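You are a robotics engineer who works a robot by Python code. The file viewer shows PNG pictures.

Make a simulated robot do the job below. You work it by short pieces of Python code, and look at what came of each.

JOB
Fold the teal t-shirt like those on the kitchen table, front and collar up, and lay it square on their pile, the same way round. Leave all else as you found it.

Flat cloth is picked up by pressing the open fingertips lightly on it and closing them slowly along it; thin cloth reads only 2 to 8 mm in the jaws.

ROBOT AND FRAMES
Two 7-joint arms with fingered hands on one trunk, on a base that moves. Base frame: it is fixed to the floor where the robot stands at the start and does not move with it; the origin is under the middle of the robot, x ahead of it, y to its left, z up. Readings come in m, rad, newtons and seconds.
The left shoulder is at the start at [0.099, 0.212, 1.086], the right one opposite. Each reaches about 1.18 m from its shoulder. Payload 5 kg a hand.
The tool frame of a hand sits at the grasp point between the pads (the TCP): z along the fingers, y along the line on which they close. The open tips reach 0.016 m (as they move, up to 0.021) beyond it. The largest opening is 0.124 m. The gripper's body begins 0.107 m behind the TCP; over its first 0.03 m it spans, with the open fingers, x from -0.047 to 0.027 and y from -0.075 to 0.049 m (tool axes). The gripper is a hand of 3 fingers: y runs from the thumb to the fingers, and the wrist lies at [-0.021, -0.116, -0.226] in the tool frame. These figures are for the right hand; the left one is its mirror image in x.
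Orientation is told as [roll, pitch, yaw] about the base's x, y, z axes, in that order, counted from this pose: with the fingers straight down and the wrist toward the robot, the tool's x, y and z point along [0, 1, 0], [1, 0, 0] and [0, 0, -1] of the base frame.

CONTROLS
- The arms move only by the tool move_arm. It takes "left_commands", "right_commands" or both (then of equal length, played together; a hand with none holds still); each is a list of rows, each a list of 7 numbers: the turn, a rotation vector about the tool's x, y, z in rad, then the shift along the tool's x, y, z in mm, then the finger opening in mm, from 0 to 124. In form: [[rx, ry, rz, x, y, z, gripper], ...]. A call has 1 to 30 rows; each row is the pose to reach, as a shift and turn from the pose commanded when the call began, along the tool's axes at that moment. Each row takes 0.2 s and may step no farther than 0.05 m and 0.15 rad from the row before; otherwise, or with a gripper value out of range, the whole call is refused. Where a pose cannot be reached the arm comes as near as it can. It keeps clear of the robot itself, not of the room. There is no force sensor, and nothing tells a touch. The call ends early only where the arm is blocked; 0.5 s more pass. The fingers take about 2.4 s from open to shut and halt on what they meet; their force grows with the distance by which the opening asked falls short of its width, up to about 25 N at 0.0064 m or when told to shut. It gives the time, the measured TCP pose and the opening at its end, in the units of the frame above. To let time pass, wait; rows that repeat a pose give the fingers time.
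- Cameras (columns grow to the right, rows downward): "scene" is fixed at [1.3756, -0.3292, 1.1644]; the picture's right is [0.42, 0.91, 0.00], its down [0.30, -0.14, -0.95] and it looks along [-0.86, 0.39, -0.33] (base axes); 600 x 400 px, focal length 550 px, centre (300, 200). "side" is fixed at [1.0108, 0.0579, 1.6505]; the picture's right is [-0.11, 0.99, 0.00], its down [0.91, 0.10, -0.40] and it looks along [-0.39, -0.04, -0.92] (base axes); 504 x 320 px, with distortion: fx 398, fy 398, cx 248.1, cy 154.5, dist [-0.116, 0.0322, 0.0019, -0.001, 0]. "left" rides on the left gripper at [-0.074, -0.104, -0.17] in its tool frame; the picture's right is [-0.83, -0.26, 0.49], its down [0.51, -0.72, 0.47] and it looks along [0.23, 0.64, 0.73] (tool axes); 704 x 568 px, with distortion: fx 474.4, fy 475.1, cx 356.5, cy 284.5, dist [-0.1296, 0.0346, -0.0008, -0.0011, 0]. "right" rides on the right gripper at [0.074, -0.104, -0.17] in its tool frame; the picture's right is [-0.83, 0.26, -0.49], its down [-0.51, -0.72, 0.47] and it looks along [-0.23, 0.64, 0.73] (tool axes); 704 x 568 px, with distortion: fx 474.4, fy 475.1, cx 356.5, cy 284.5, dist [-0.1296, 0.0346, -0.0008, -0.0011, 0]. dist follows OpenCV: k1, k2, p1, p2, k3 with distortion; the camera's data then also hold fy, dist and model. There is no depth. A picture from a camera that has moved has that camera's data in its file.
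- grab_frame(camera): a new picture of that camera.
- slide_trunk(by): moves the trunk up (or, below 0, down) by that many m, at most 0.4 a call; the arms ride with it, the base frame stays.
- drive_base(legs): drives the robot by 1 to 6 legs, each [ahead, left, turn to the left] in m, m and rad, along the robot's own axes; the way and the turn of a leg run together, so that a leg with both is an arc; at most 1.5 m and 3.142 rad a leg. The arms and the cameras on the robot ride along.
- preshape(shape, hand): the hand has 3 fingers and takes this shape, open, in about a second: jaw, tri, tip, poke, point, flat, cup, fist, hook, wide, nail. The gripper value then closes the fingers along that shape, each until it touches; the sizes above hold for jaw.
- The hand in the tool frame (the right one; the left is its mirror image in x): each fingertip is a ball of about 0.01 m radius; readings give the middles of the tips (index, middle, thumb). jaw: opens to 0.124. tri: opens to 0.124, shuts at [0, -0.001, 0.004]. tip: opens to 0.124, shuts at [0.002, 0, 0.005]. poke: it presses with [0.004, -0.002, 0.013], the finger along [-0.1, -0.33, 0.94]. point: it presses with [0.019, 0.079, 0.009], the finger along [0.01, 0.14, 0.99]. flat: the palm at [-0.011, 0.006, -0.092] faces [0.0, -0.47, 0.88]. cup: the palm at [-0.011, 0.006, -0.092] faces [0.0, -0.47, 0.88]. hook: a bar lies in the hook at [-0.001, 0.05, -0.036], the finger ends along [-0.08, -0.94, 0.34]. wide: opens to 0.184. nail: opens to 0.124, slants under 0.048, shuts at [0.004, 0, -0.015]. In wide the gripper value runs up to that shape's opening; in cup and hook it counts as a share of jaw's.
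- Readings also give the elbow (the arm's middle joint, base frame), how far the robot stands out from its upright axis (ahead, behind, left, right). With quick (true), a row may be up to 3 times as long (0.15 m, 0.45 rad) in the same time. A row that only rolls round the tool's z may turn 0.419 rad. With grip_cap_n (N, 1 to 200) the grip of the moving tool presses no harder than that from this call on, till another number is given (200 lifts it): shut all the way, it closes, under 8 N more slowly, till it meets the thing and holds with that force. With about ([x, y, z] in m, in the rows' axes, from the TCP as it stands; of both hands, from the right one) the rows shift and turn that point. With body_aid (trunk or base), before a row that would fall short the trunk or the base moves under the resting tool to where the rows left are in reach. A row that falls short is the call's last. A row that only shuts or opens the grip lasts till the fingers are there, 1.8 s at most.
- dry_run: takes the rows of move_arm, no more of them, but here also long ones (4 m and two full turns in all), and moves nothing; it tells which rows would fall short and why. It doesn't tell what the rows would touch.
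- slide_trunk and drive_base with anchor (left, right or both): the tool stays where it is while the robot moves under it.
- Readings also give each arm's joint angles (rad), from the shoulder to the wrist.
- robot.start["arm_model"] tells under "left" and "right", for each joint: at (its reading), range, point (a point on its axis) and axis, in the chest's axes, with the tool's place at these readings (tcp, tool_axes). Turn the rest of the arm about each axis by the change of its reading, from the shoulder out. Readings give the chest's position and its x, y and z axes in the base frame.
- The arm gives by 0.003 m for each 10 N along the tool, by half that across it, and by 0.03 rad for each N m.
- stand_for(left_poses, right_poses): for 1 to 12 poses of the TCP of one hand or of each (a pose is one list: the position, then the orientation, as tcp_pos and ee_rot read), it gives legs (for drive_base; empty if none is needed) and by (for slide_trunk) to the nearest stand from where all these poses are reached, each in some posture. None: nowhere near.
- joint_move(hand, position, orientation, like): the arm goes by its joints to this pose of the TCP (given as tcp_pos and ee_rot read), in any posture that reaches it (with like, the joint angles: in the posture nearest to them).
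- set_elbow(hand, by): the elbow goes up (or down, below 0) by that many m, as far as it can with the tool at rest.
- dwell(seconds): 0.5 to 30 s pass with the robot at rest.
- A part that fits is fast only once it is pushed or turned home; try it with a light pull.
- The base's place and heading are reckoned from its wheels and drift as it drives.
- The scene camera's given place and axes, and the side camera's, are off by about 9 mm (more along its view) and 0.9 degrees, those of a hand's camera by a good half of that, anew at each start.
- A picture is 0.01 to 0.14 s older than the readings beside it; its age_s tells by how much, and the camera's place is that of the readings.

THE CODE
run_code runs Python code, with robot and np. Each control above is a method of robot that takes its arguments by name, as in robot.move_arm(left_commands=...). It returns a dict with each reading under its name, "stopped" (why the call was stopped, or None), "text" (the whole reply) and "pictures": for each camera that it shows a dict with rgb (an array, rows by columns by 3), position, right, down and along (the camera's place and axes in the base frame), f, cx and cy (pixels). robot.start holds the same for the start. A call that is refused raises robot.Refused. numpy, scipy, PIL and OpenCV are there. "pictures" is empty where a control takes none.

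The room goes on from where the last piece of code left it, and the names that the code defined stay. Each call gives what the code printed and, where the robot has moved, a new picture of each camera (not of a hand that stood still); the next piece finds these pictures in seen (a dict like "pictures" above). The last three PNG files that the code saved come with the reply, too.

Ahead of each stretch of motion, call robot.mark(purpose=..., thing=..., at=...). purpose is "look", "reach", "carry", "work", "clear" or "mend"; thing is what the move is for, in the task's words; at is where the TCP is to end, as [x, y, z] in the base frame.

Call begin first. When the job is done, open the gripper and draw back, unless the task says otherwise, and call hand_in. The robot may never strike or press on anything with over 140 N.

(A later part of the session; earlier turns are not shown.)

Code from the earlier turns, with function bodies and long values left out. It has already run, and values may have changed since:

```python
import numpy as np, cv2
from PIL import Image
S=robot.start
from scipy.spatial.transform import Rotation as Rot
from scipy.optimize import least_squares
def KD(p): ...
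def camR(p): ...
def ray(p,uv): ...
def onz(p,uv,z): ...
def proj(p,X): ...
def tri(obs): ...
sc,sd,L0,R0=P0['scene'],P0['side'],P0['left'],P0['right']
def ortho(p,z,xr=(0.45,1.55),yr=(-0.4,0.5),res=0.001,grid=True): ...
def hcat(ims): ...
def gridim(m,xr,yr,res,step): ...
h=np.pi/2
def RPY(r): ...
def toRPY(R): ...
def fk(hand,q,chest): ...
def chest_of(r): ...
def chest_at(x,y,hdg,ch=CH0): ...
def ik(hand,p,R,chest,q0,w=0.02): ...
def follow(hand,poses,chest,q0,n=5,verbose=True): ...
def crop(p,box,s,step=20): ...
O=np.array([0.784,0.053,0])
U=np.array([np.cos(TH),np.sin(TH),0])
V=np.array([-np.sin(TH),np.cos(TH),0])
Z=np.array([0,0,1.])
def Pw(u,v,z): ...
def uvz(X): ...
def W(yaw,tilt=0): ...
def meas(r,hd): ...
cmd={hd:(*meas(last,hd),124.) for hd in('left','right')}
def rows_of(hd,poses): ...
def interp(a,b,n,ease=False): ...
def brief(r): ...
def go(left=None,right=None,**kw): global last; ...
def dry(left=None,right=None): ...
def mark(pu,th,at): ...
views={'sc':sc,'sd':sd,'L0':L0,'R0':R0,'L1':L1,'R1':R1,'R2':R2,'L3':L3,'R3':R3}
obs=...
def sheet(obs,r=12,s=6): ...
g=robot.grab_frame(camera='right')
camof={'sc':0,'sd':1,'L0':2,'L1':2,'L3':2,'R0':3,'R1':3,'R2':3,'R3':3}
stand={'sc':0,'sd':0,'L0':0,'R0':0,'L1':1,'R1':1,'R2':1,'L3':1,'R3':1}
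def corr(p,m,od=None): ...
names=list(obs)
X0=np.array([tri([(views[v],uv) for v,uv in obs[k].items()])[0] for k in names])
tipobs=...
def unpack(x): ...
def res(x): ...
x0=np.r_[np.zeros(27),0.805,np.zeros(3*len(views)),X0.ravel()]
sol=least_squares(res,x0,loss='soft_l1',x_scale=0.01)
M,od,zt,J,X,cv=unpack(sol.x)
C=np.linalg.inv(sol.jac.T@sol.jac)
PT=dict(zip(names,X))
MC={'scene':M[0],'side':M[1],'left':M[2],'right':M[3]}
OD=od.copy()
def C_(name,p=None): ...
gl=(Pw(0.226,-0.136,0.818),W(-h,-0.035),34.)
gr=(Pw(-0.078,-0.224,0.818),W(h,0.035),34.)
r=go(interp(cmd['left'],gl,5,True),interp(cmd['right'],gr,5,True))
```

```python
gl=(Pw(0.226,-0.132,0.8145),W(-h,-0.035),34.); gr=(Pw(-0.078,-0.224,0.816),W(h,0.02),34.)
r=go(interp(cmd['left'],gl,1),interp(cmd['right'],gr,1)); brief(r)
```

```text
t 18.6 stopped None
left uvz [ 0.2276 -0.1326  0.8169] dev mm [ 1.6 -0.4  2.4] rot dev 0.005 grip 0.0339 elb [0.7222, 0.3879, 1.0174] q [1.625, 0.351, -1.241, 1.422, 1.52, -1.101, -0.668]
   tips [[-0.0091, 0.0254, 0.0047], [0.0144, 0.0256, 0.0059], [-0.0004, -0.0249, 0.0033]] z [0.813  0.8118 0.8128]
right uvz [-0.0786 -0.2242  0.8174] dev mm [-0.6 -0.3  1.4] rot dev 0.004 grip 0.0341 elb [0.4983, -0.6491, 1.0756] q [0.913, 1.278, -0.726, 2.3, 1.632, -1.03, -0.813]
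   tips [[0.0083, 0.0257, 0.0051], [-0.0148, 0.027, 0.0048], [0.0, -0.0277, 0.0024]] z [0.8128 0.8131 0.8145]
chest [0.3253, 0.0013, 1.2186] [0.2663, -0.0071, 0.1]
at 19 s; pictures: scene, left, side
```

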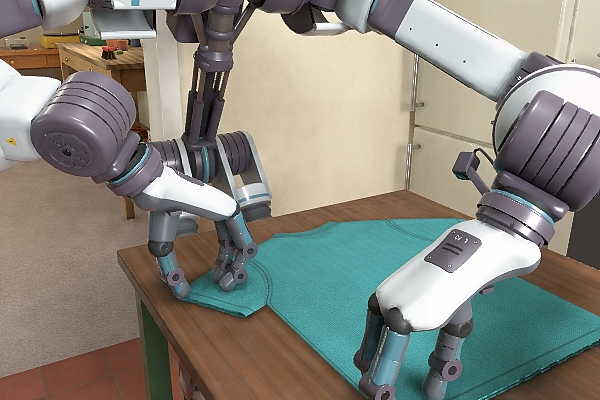

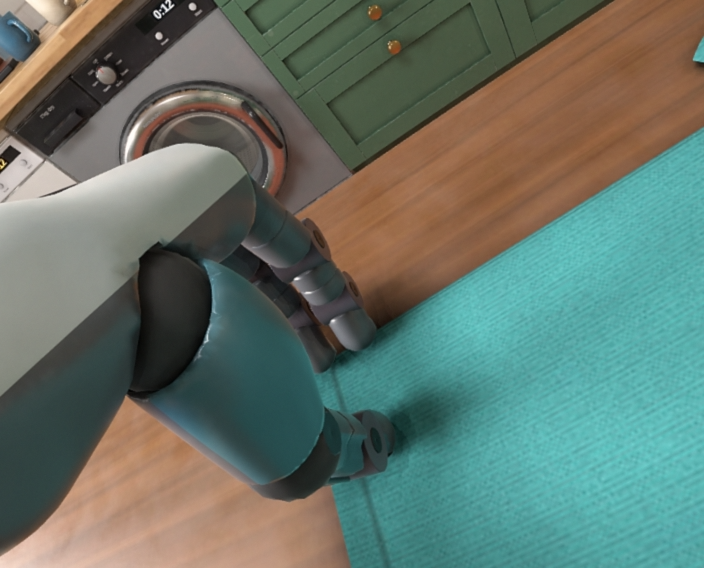

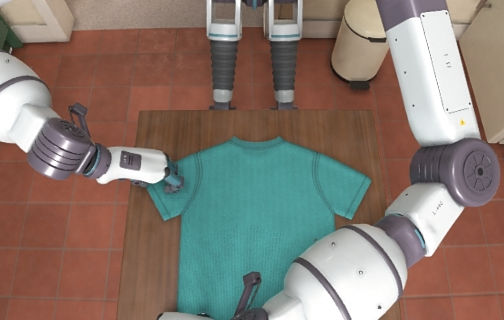

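```python
mark("work","teal t-shirt, pinch the right side",Pw(0.226,-0.122,0.815))
pl=interp(cmd['left'],(Pw(0.226,-0.122,0.815),W(-h,-0.035),0.),8); pr=interp(cmd['right'],(Pw(-0.078,-0.212,0.816),W(h,0.02),0.),8)
r=go(pl+pl[-1:],pr+pr[-1:]); brief(r)
```

```text
t 20.9 stopped None
left uvz [ 0.2267 -0.1211  0.8167] dev mm [0.6 0.9 1.7] rot dev 0.005 grip 0.0046 elb [0.7199, 0.3985, 1.0135] q [1.616, 0.368, -1.23, 1.429, 1.531, -1.105, -0.682]
   tips [[-0.0072, 0.0117, 0.0052], [0.0158, 0.0071, 0.0018], [-0.001, -0.0048, 0.0009]] z [0.8119 0.8151 0.8156]
right uvz [-0.0774 -0.2124  0.8159] dev mm [ 0.7 -0.3 -0.1] rot dev 0.005 grip 0.006 elb [0.5036, -0.6444, 1.0625] q [0.922, 1.251, -0.735, 2.307, 1.607, -1.04, -0.784]
   tips [[0.0079, 0.0099, 0.0032], [-0.016, 0.0081, 0.0029], [-0.0012, -0.0051, -0.0008]] z [0.813  0.8131 0.8166]
chest [0.3256, 0.0011, 1.2185] [0.2663, -0.0071, 0.1]
at 21 s; pictures: scene, right, left, side
```

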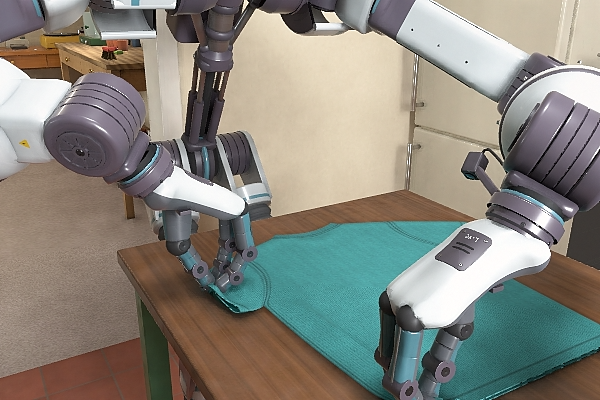

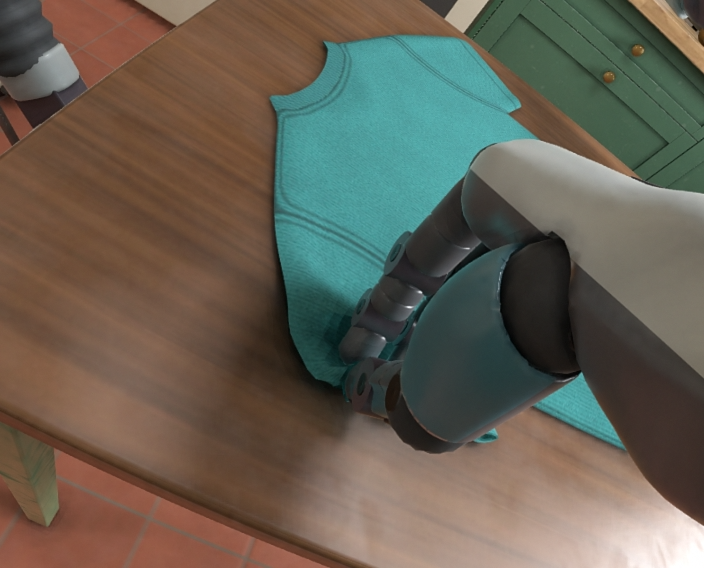

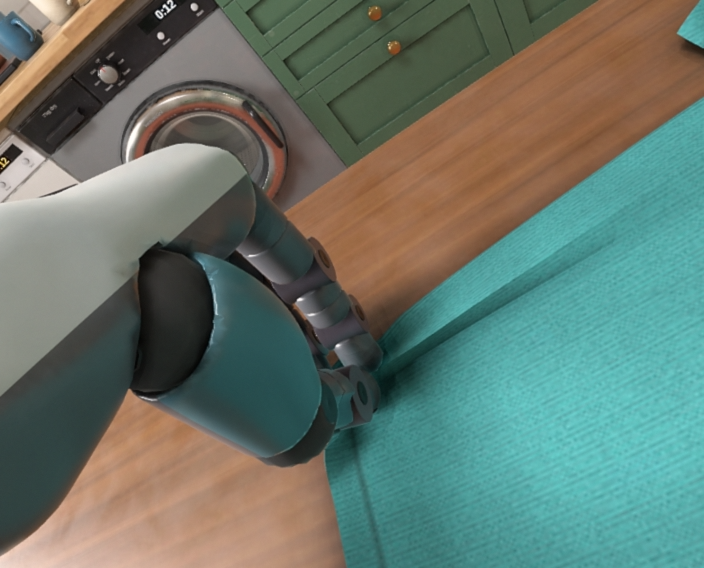

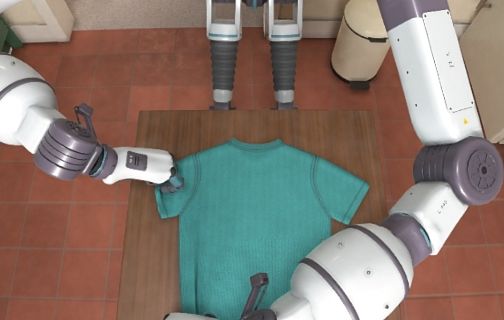

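```python
hcat([crop(seen['scene'],(150,220,330,340),5),crop(seen['scene'],(340,300,520,400),5)]).save('a.png')
hcat([crop(seen['left'],(280,260,480,480),4),crop(seen['right'],(260,280,520,480),4)]).save('b.png')
def orthoS(p,z=0.805,ur=(-0.3,0.32),vr=(-0.31,0.31),res=0.001,step=0.05):
    us=np.arange(ur[1],ur[0],-res); vs=np.arange(vr[1],vr[0],-res)
    A,B=np.meshgrid(us,vs,indexing='ij')
    Wp=(O+A[...,None]*U+B[...,None]*V+z*Z).reshape(-1,3)
    Xc=(Wp-p['position'])@camR(p); K,D=KD(p)
    x=Xc[:,0]/Xc[:,2];y=Xc[:,1]/Xc[:,2];r2=x*x+y*y; rad=1+D[0]*r2+D[1]*r2*r2
    u=K[0,0]*(x*rad+2*D[2]*x*y+D[3]*(r2+2*x*x))+K[0,2]; v=K[1,1]*(y*rad+D[2]*(r2+2*y*y)+2*D[3]*x*y)+K[1,2]
    bad=(Xc[:,2]<0.02)|(r2>1.6);u[bad]=-9;v[bad]=-9
    m=cv2.remap(p['rgb'],u.reshape(A.shape).astype('f4'),v.reshape(A.shape).astype('f4'),cv2.INTER_CUBIC)
    return gridim(m,ur,vr,res,step) if step else Image.fromarray(m)
hcat([orthoS(C_('side',sd)),orthoS(C_('side')),orthoS(C_('scene'))]).save('c.png')
```

```text
at 21 s; pictures: a.png, b.png, c.png
```

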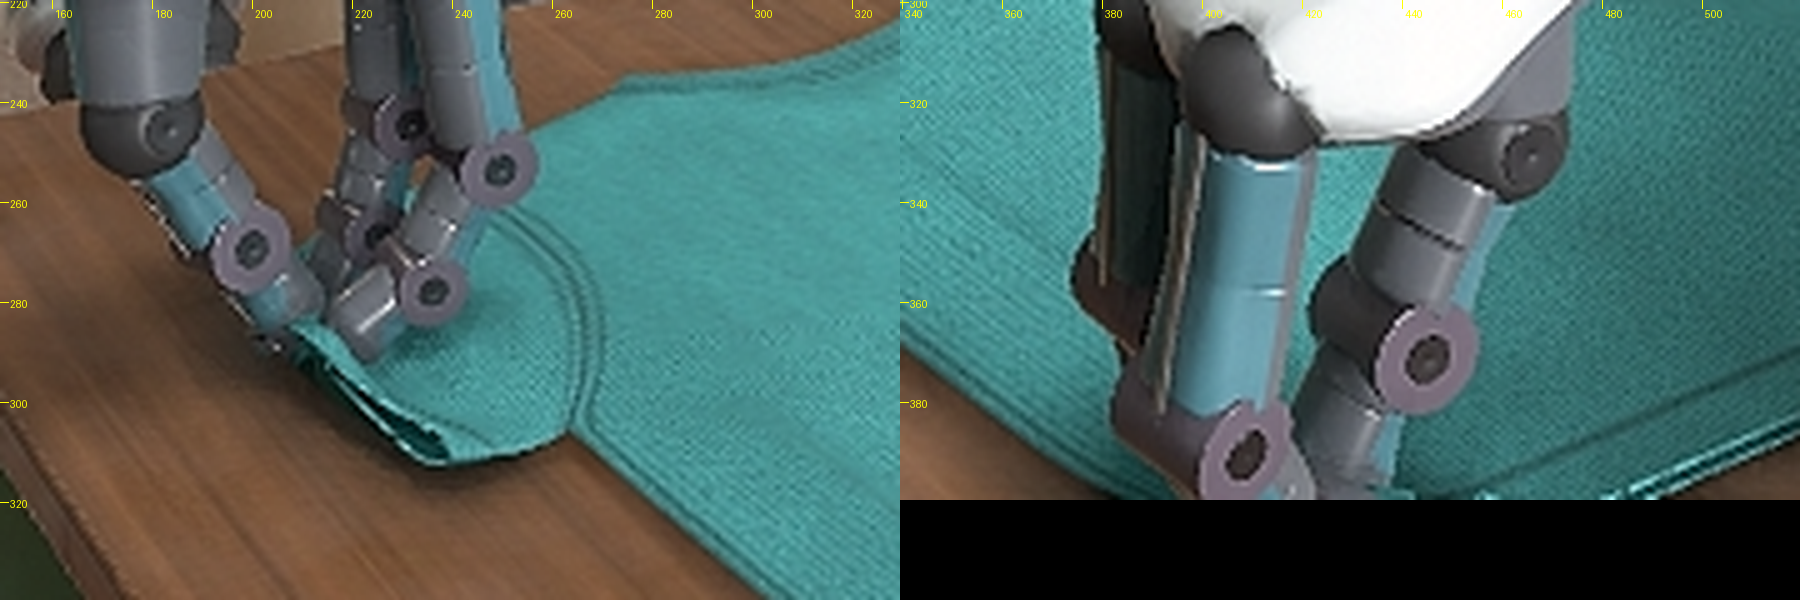

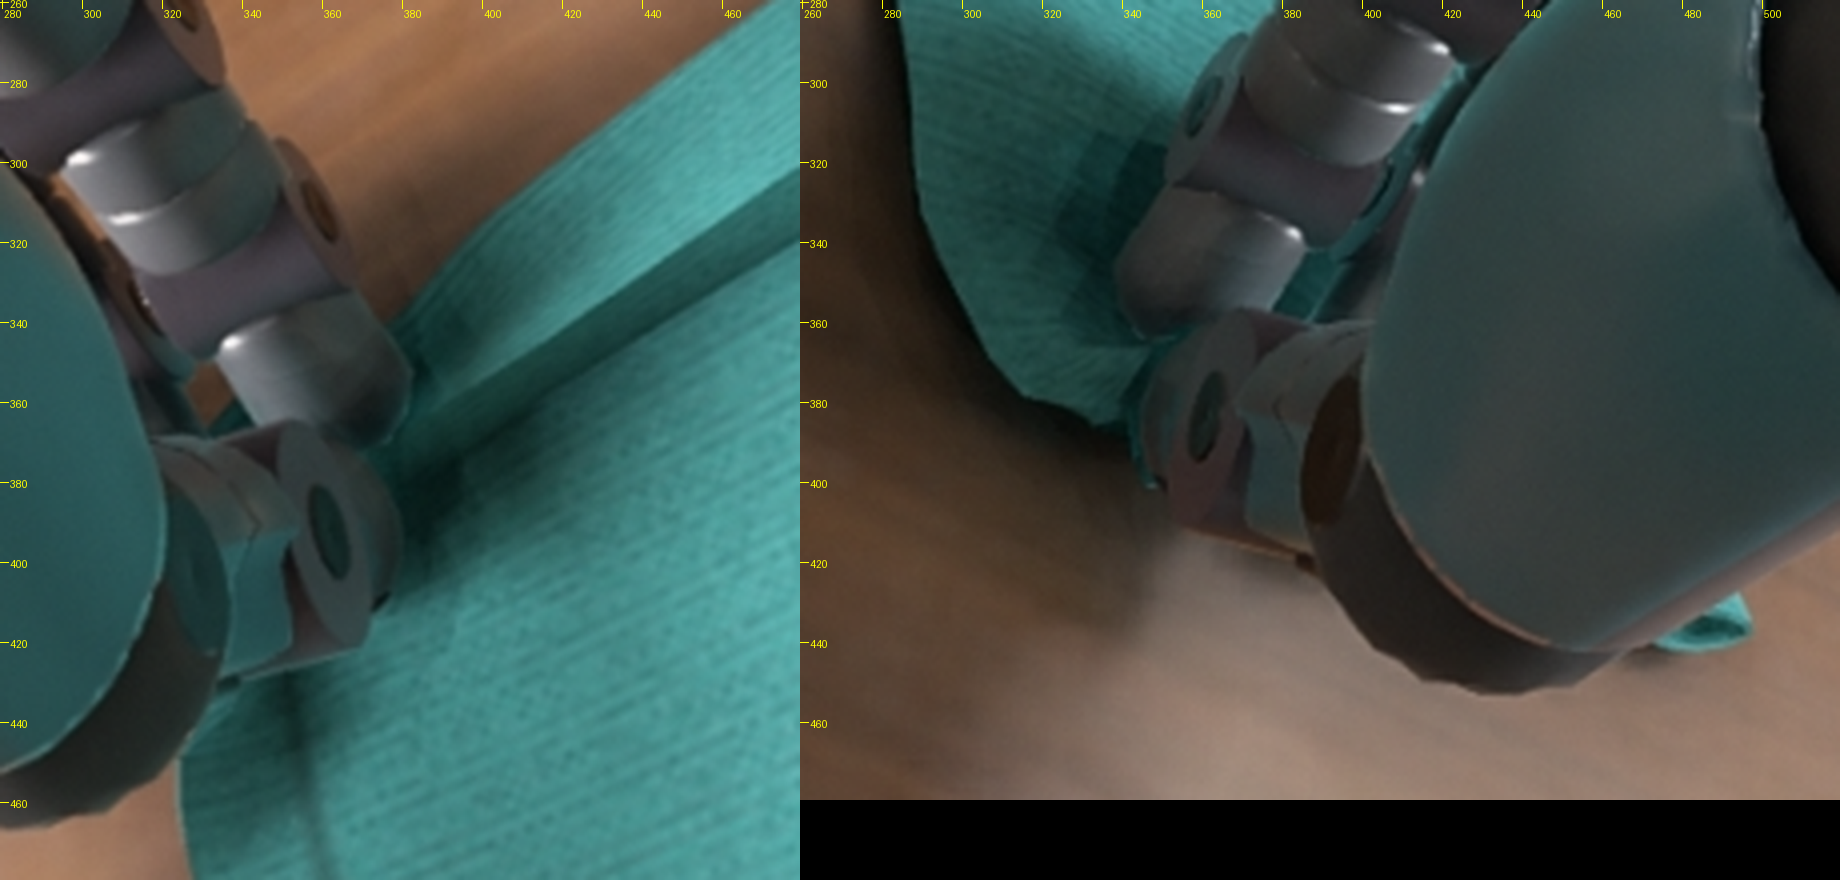

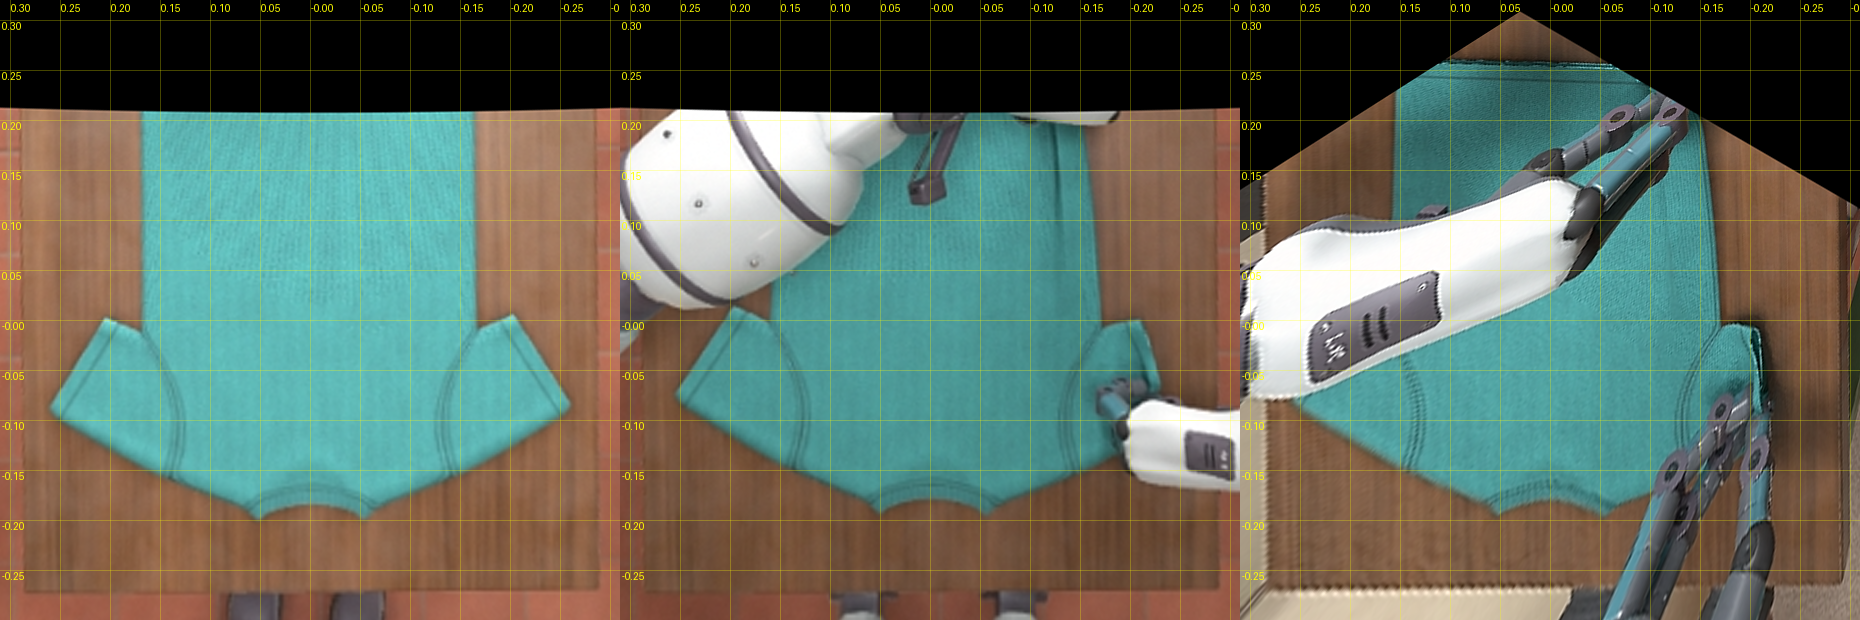

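```python
def arc(u0,u1,v0,v1,z0,z1,H,yaw,t0,t1,a0,a1,n,g=0.):
    out=[]
    for s in np.linspace(a0,a1,n+1)[1:]:
        c=(1-np.cos(np.pi*s))/2; c=0.6*c+0.4*s
        out.append((Pw(u0+(u1-u0)*c,v0+(v1-v0)*c,z0+(z1-z0)*c+H*np.sin(np.pi*s)),W(yaw,t0+(t1-t0)*s),g))
    return out
AL=dict(u0=0.226,u1=0.226,v0=-0.122,v1=-0.068,z0=0.816,z1=0.83,H=0.022,yaw=-h,t0=-0.035,t1=-0.6)
AR=dict(u0=-0.078,u1=-0.072,v0=-0.212,v1=0.03,z0=0.816,z1=0.835,H=0.085,yaw=h,t0=0.02,t1=-0.6)
dry(arc(**AL,a0=0,a1=1,n=16),arc(**AR,a0=0,a1=1,n=16))
mark("work","teal t-shirt, fold the right side in",Pw(-0.072,0.03,0.835))
r=go(arc(**AL,a0=0,a1=0.5,n=8),arc(**AR,a0=0,a1=0.5,n=8)); brief(r)
```

```text
every row is in reach
left fingertips at the last pose, as now bent (base frame): [[1.008, -0.003, 0.832], [1.032, 0.004, 0.831], [1.015, 0.013, 0.826]]
right fingertips at the last pose, as now bent (base frame): [[0.699, 0.079, 0.827], [0.724, 0.082, 0.828], [0.71, 0.071, 0.837]]
t 24.1 stopped None
left uvz [ 0.2268 -0.0938  0.8443] dev mm [ 0.7  1.3 -0.7] rot dev 0.002 grip 0.0041 elb [0.6761, 0.4396, 0.9824] q [1.496, 0.473, -1.073, 1.487, 1.733, -1.009, -0.887]
   tips [[-0.0099, 0.0105, 0.0037], [0.0151, 0.0064, 0.0024], [-0.001, -0.0048, 0.0009]] z [0.8441 0.844  0.8419]
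right uvz [-0.0754 -0.0892  0.91  ] dev mm [-0.6  1.8 -0.5] rot dev 0.004 grip 0.0009 elb [0.682, -0.4931, 0.9906] q [1.368, 0.78, -0.923, 2.402, 1.354, -1.635, -0.157]
   tips [[0.01, 0.0082, 0.005], [-0.016, 0.0079, 0.0039], [-0.0011, -0.0034, 0.0008]] z [0.9029 0.904  0.9102]
chest [0.3271, 0.0001, 1.2202] [0.2663, -0.0071, 0.1]
at 24 s; pictures: scene, right, left, side
```

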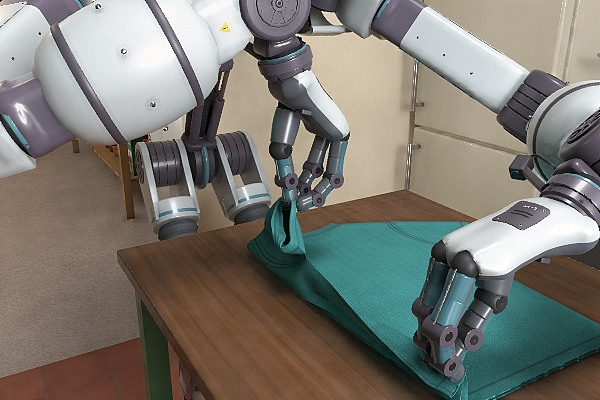

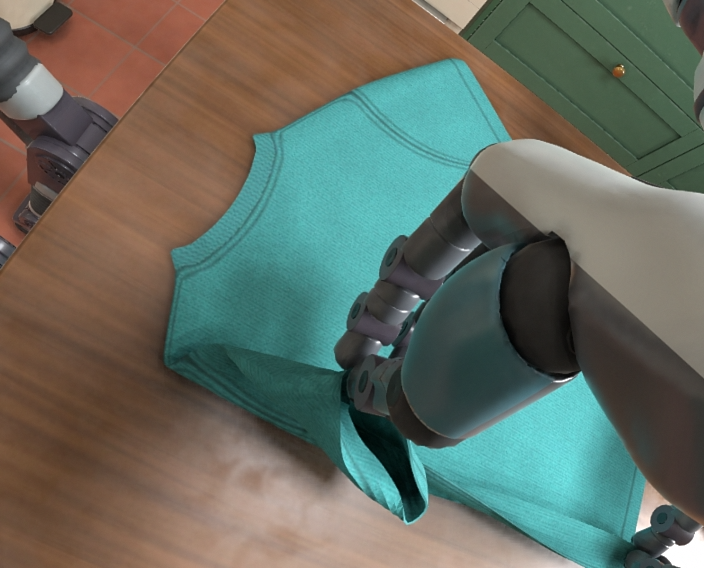

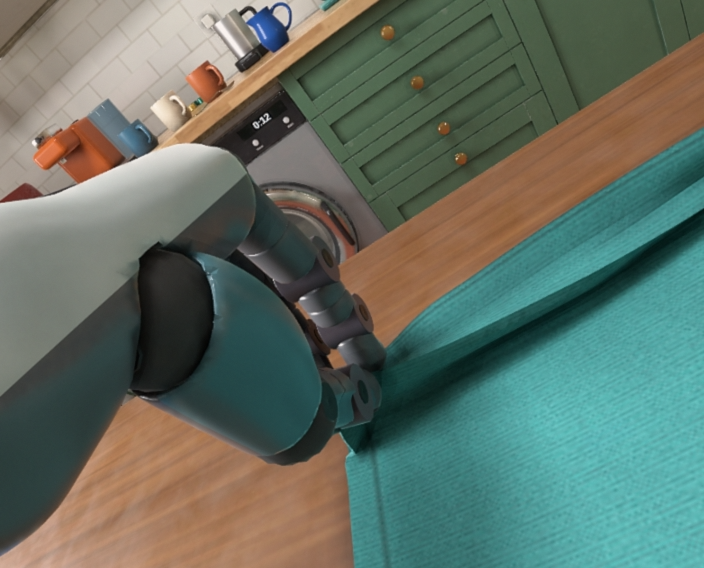

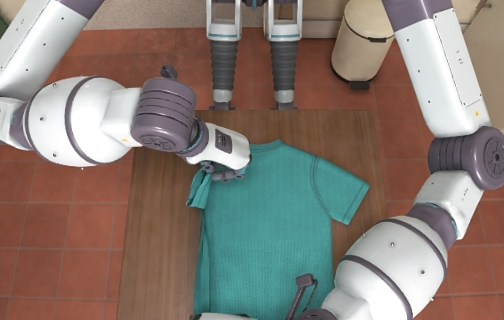

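```python
crop(seen['scene'],(230,180,530,400),5).save('a.png')
hcat([orthoS(C_('side')),orthoS(C_('right')),orthoS(C_('left'))]).save('c.png')
```

```text
at 24 s; pictures: a.png, c.png
```

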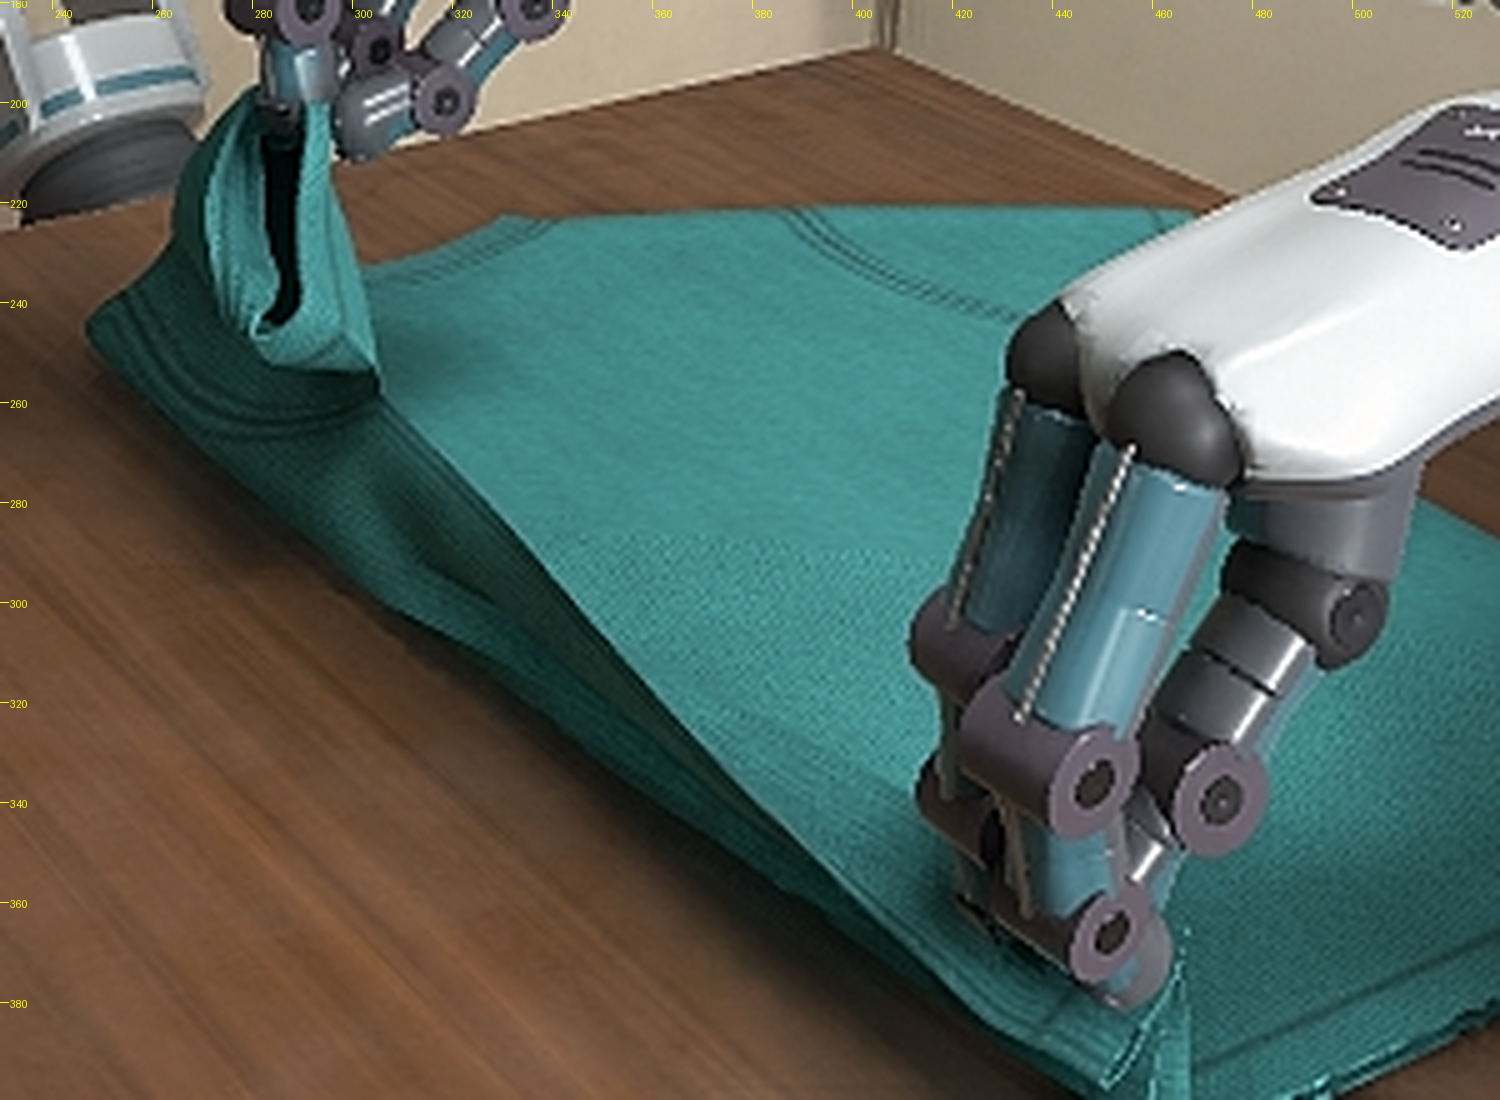

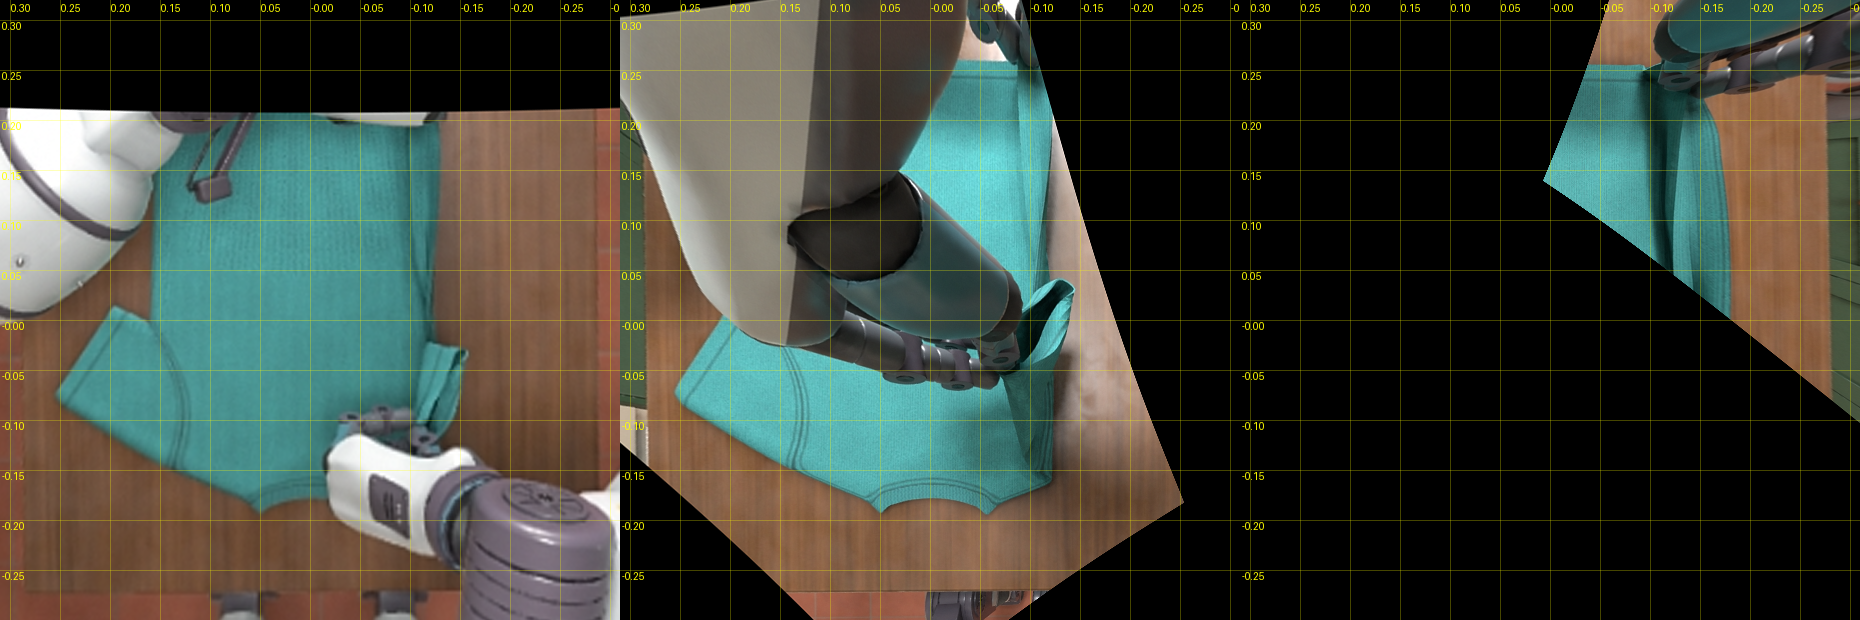

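```python
r=go(arc(**AL,a0=0.5,a1=1,n=8),arc(**AR,a0=0.5,a1=1,n=8)); brief(r)
crop(seen['scene'],(240,180,540,400),5).save('a.png')
```

```text
t 30.0 stopped None
left uvz [ 0.2275 -0.0676  0.8281] dev mm [ 1.4  0.5 -1.9] rot dev 0.006 grip 0.004 elb [0.6258, 0.4458, 0.923] q [1.312, 0.492, -0.892, 1.436, 1.972, -0.991, -1.196]
   tips [[-0.0099, 0.0105, 0.0037], [0.0151, 0.0064, 0.0024], [-0.001, -0.0048, 0.0009]] z [0.831  0.8296 0.8247]
right uvz [-0.0722  0.0291  0.8339] dev mm [-0.2 -0.9 -1.1] rot dev 0.005 grip 0.0008 elb [0.7874, -0.3228, 1.017] q [1.621, 0.41, -1.421, 2.164, 1.189, -1.723, 0.112]
   tips [[0.01, 0.0082, 0.005], [-0.0145, 0.0084, 0.0049], [-0.0011, -0.0034, 0.0008]] z [0.8251 0.8251 0.8352]
chest [0.3263, 0.0016, 1.2202] [0.2664, -0.007, 0.1]
at 30 s; pictures: scene, right, left, side, a.png
```

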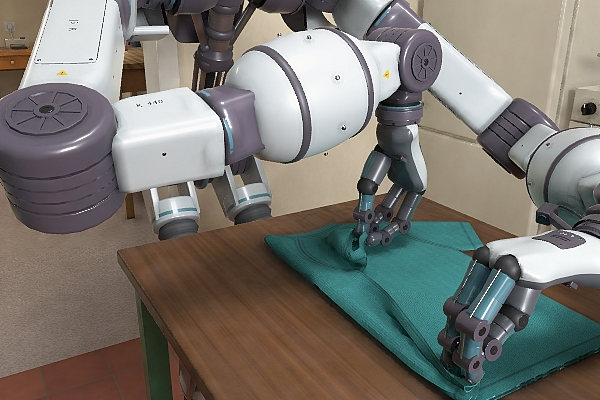

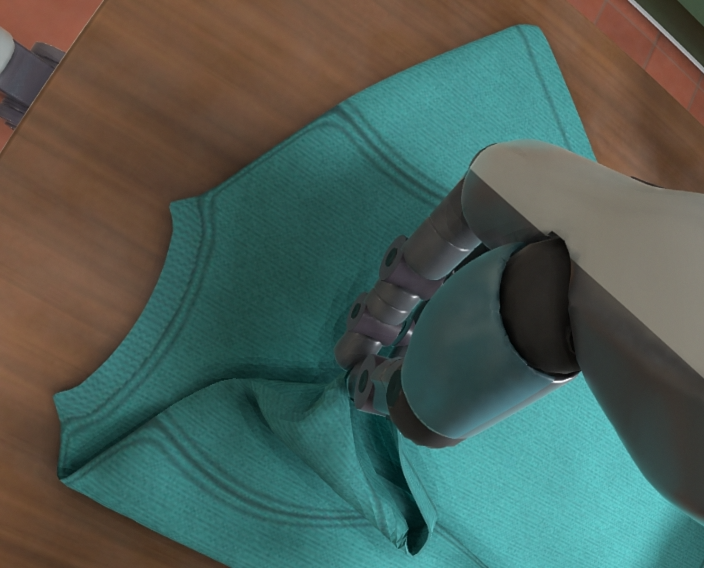

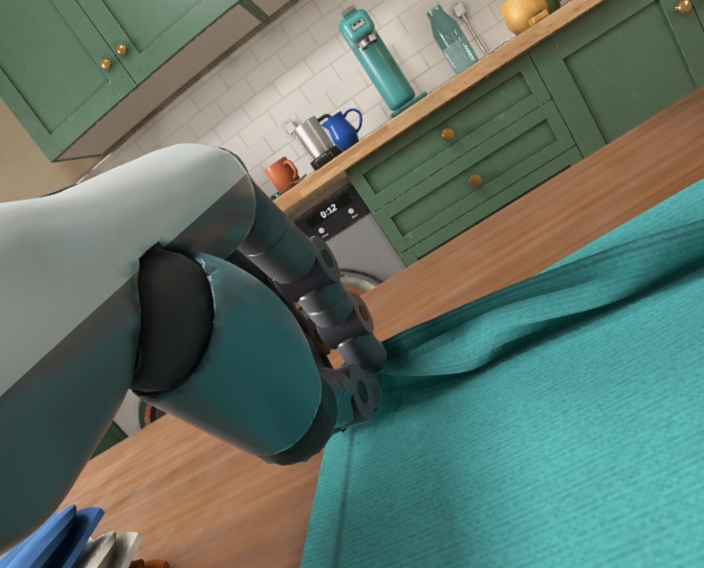

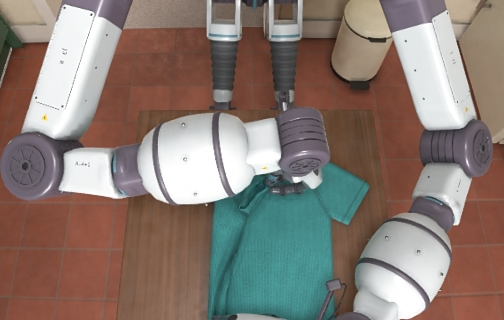

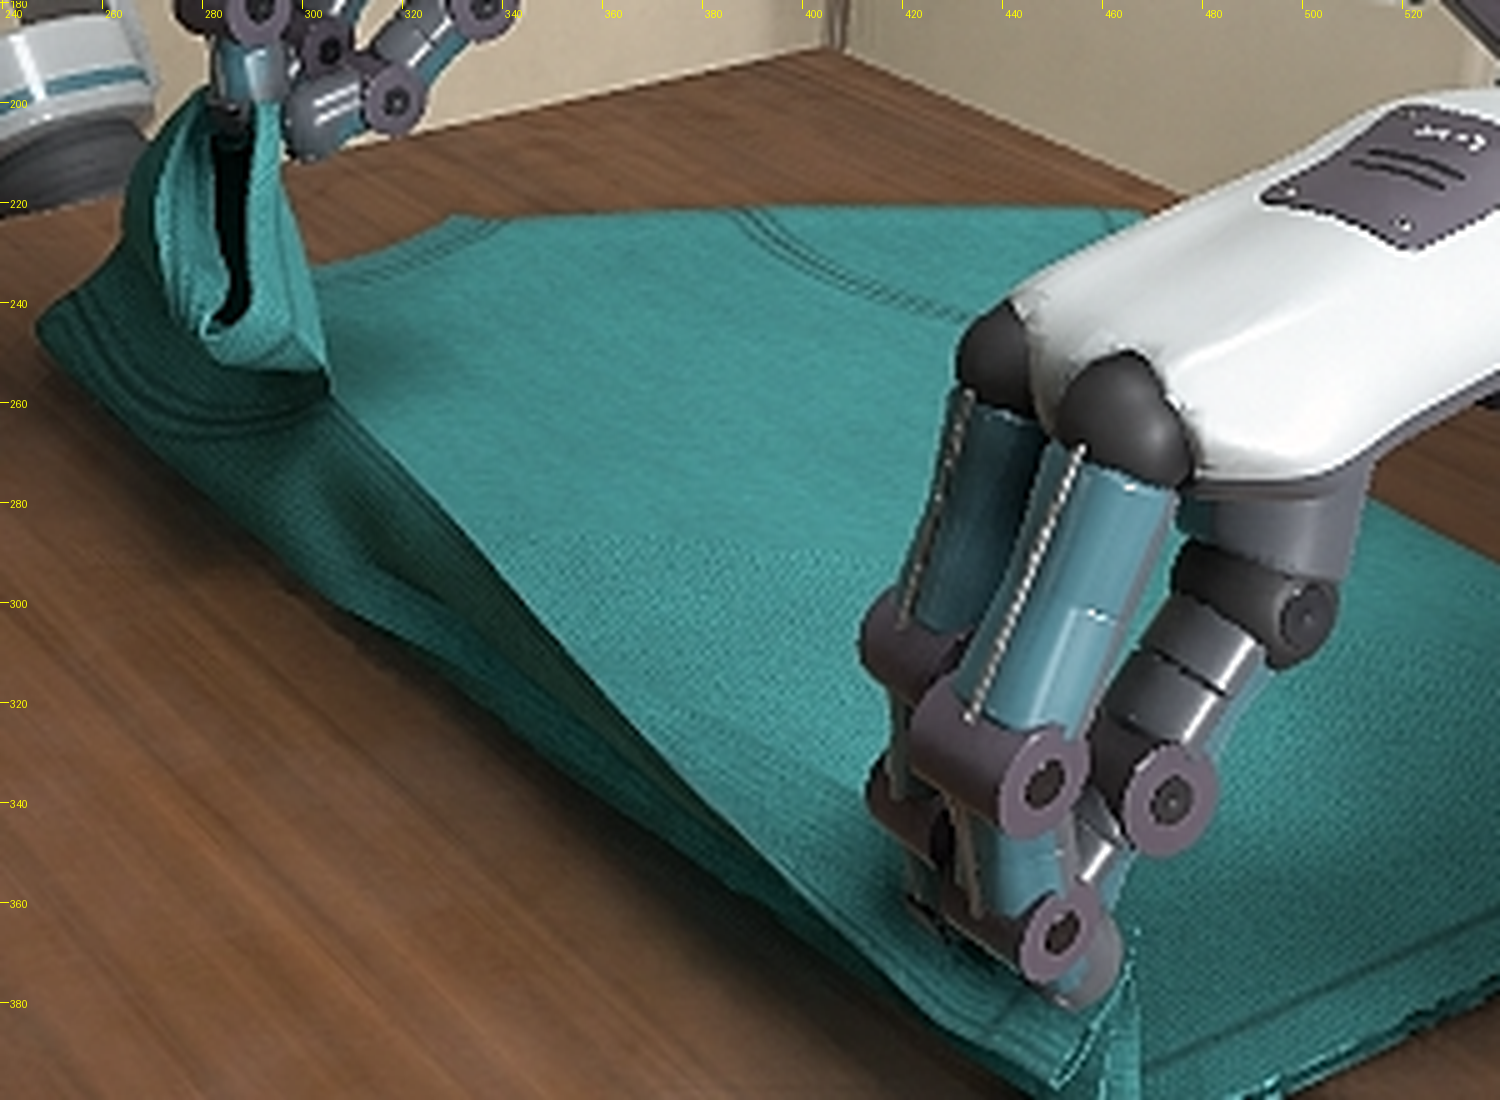

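```python
crop(seen['scene'],(240,180,540,400),5).save('a.png')
hcat([orthoS(C_('side')),orthoS(C_('right')),orthoS(C_('scene'))]).save('c.png')
```

```text
at 30 s; pictures: a.png, c.png
```

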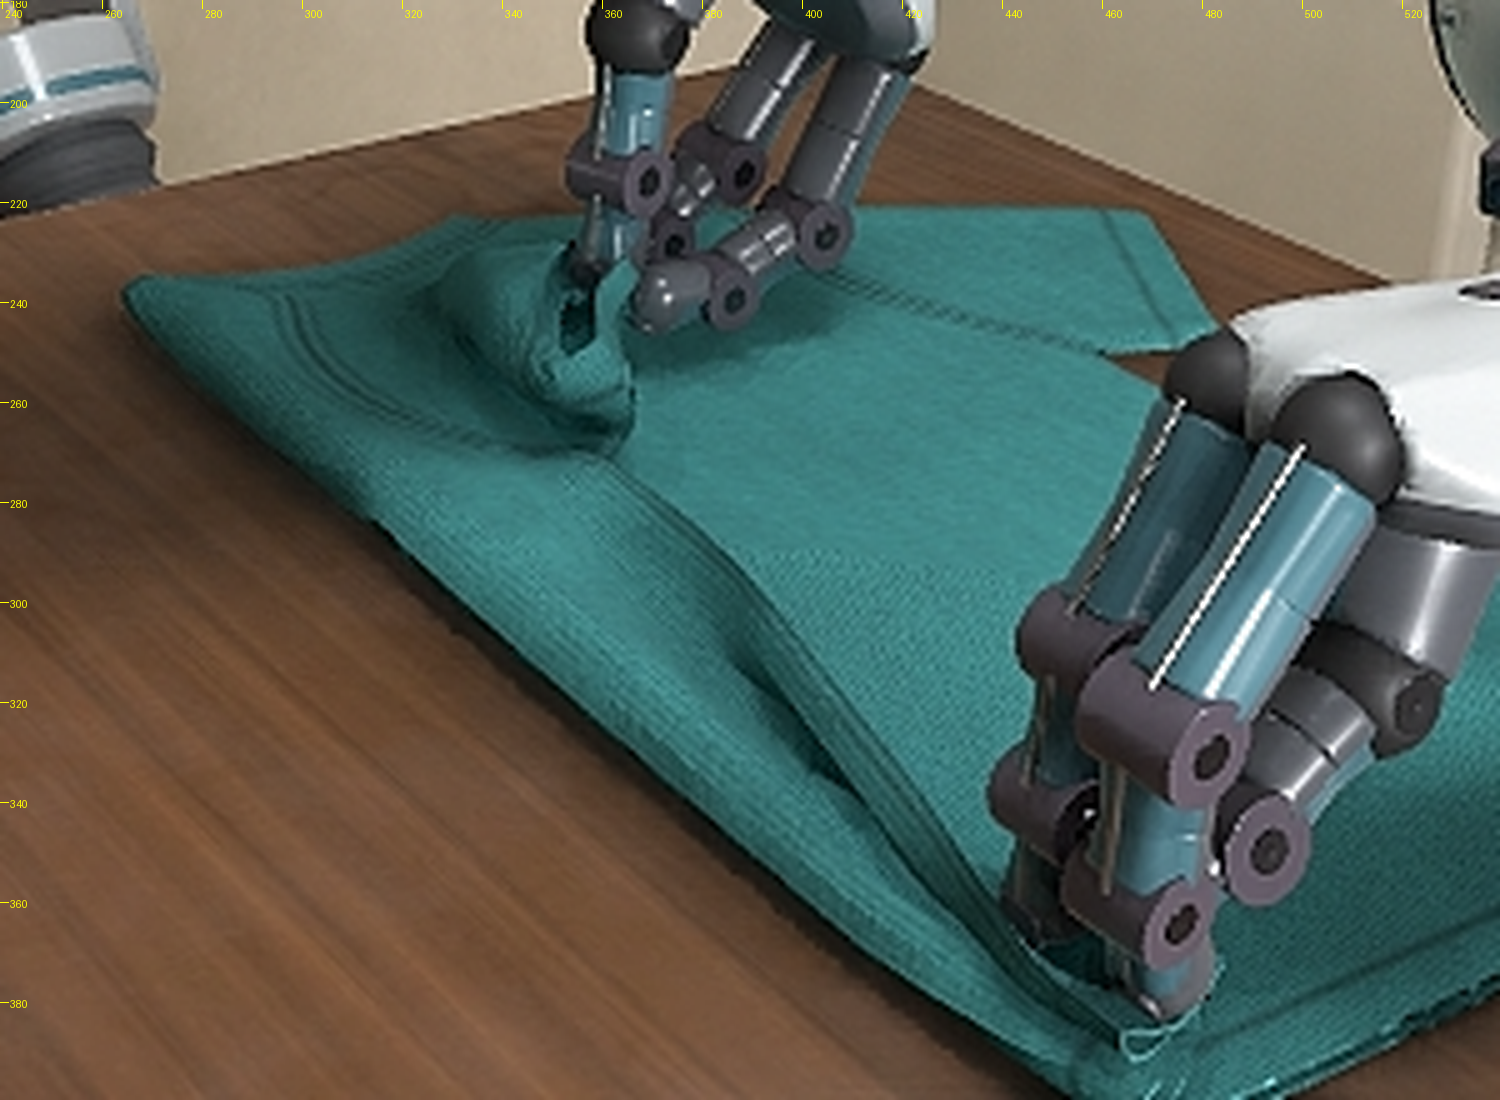

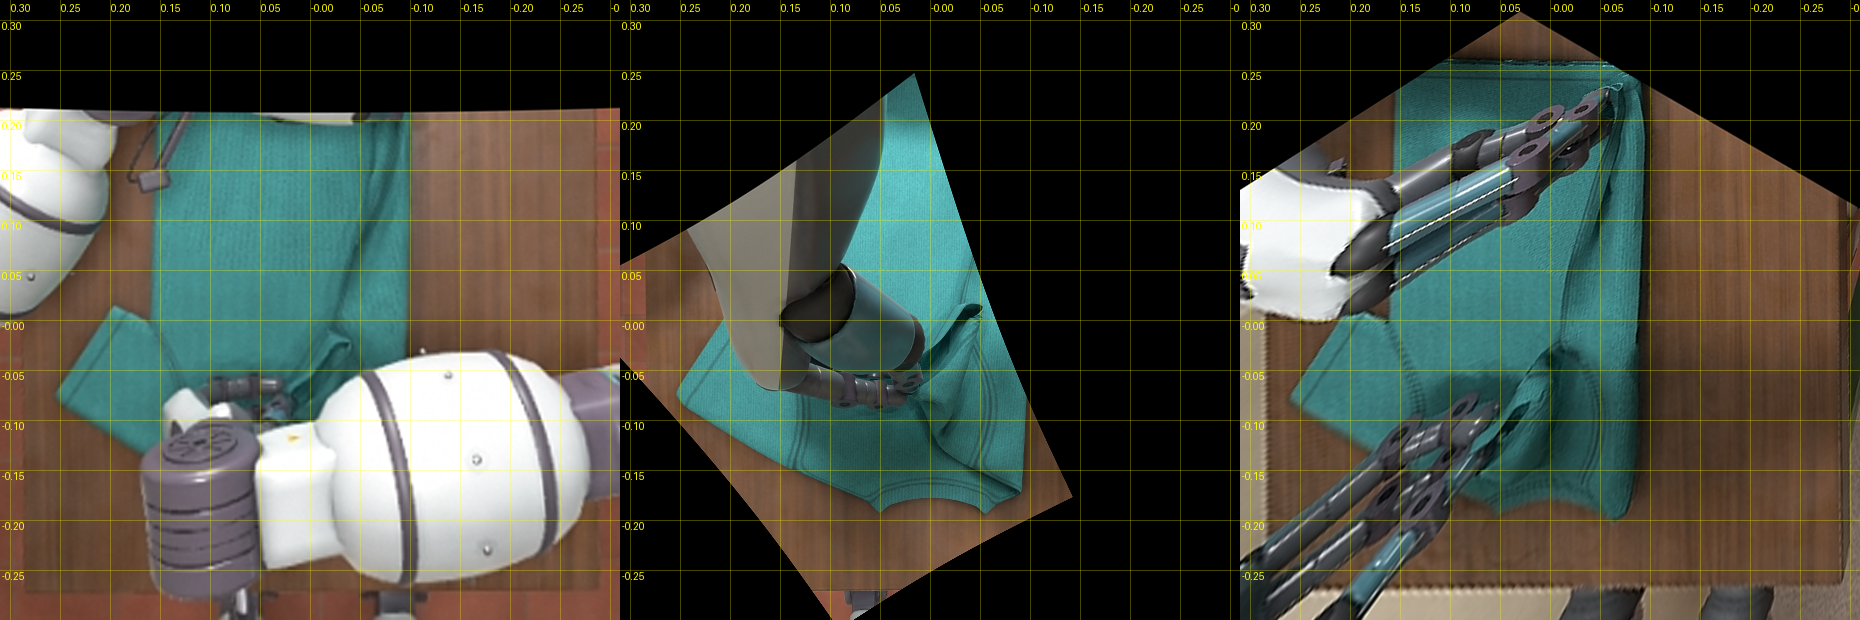

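```python
def path(hd,keys):
    out=[];a=cmd[hd]
    for (p,R,g),n in keys:
        b=(np.array(p,float),R,g); out+=interp(a,b,n); a=b
    return out
mark("clear","teal t-shirt, right side",Pw(0.226,0.06,0.89))
pl=path('left',[((Pw(0.226,-0.056,0.83),W(-h,-0.4),18),3),((Pw(0.226,0.0,0.829),W(-h,-0.12),22),4),((Pw(0.226,0.03,0.84),W(-h,-0.05),26),2),((Pw(0.226,0.06,0.89),W(-h,0),34),2)])
pr=path('right',[((Pw(-0.072,0.045,0.837),W(h,-0.5),18),3),((Pw(-0.072,0.095,0.835),W(h,-0.3),22),4),((Pw(-0.072,0.11,0.85),W(h,-0.25),26),2),((Pw(-0.06,0.11,0.90),W(h,-0.15),34),2)])
r=go(pl,pr); brief(r)
```

```text
t 32.9 stopped None
left uvz [0.2254 0.0611 0.8882] dev mm [-0.7  1.  -1.8] rot dev 0.001 grip 0.0338 elb [0.6594, 0.5143, 1.0558] q [1.641, 0.66, -1.124, 1.587, 1.672, -1.255, -0.784]
   tips [[-0.0094, 0.0262, 0.005], [0.0146, 0.0265, 0.005], [0.0003, -0.0272, 0.0036]] z [0.8832 0.8832 0.8846]
right uvz [-0.061   0.1103  0.8999] dev mm [-1.   0.2 -0.1] rot dev 0.003 grip 0.033 elb [0.7743, -0.3375, 0.9982] q [1.553, 0.435, -1.216, 2.211, 1.21, -1.44, 0.049]
   tips [[0.0087, 0.0261, 0.0047], [-0.0162, 0.0274, 0.0055], [0.0003, -0.0286, 0.0041]] z [0.8913 0.8904 0.9001]
chest [0.3258, 0.0014, 1.2206] [0.2663, -0.0071, 0.1]
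at 33 s; pictures: scene, right, left, side
```

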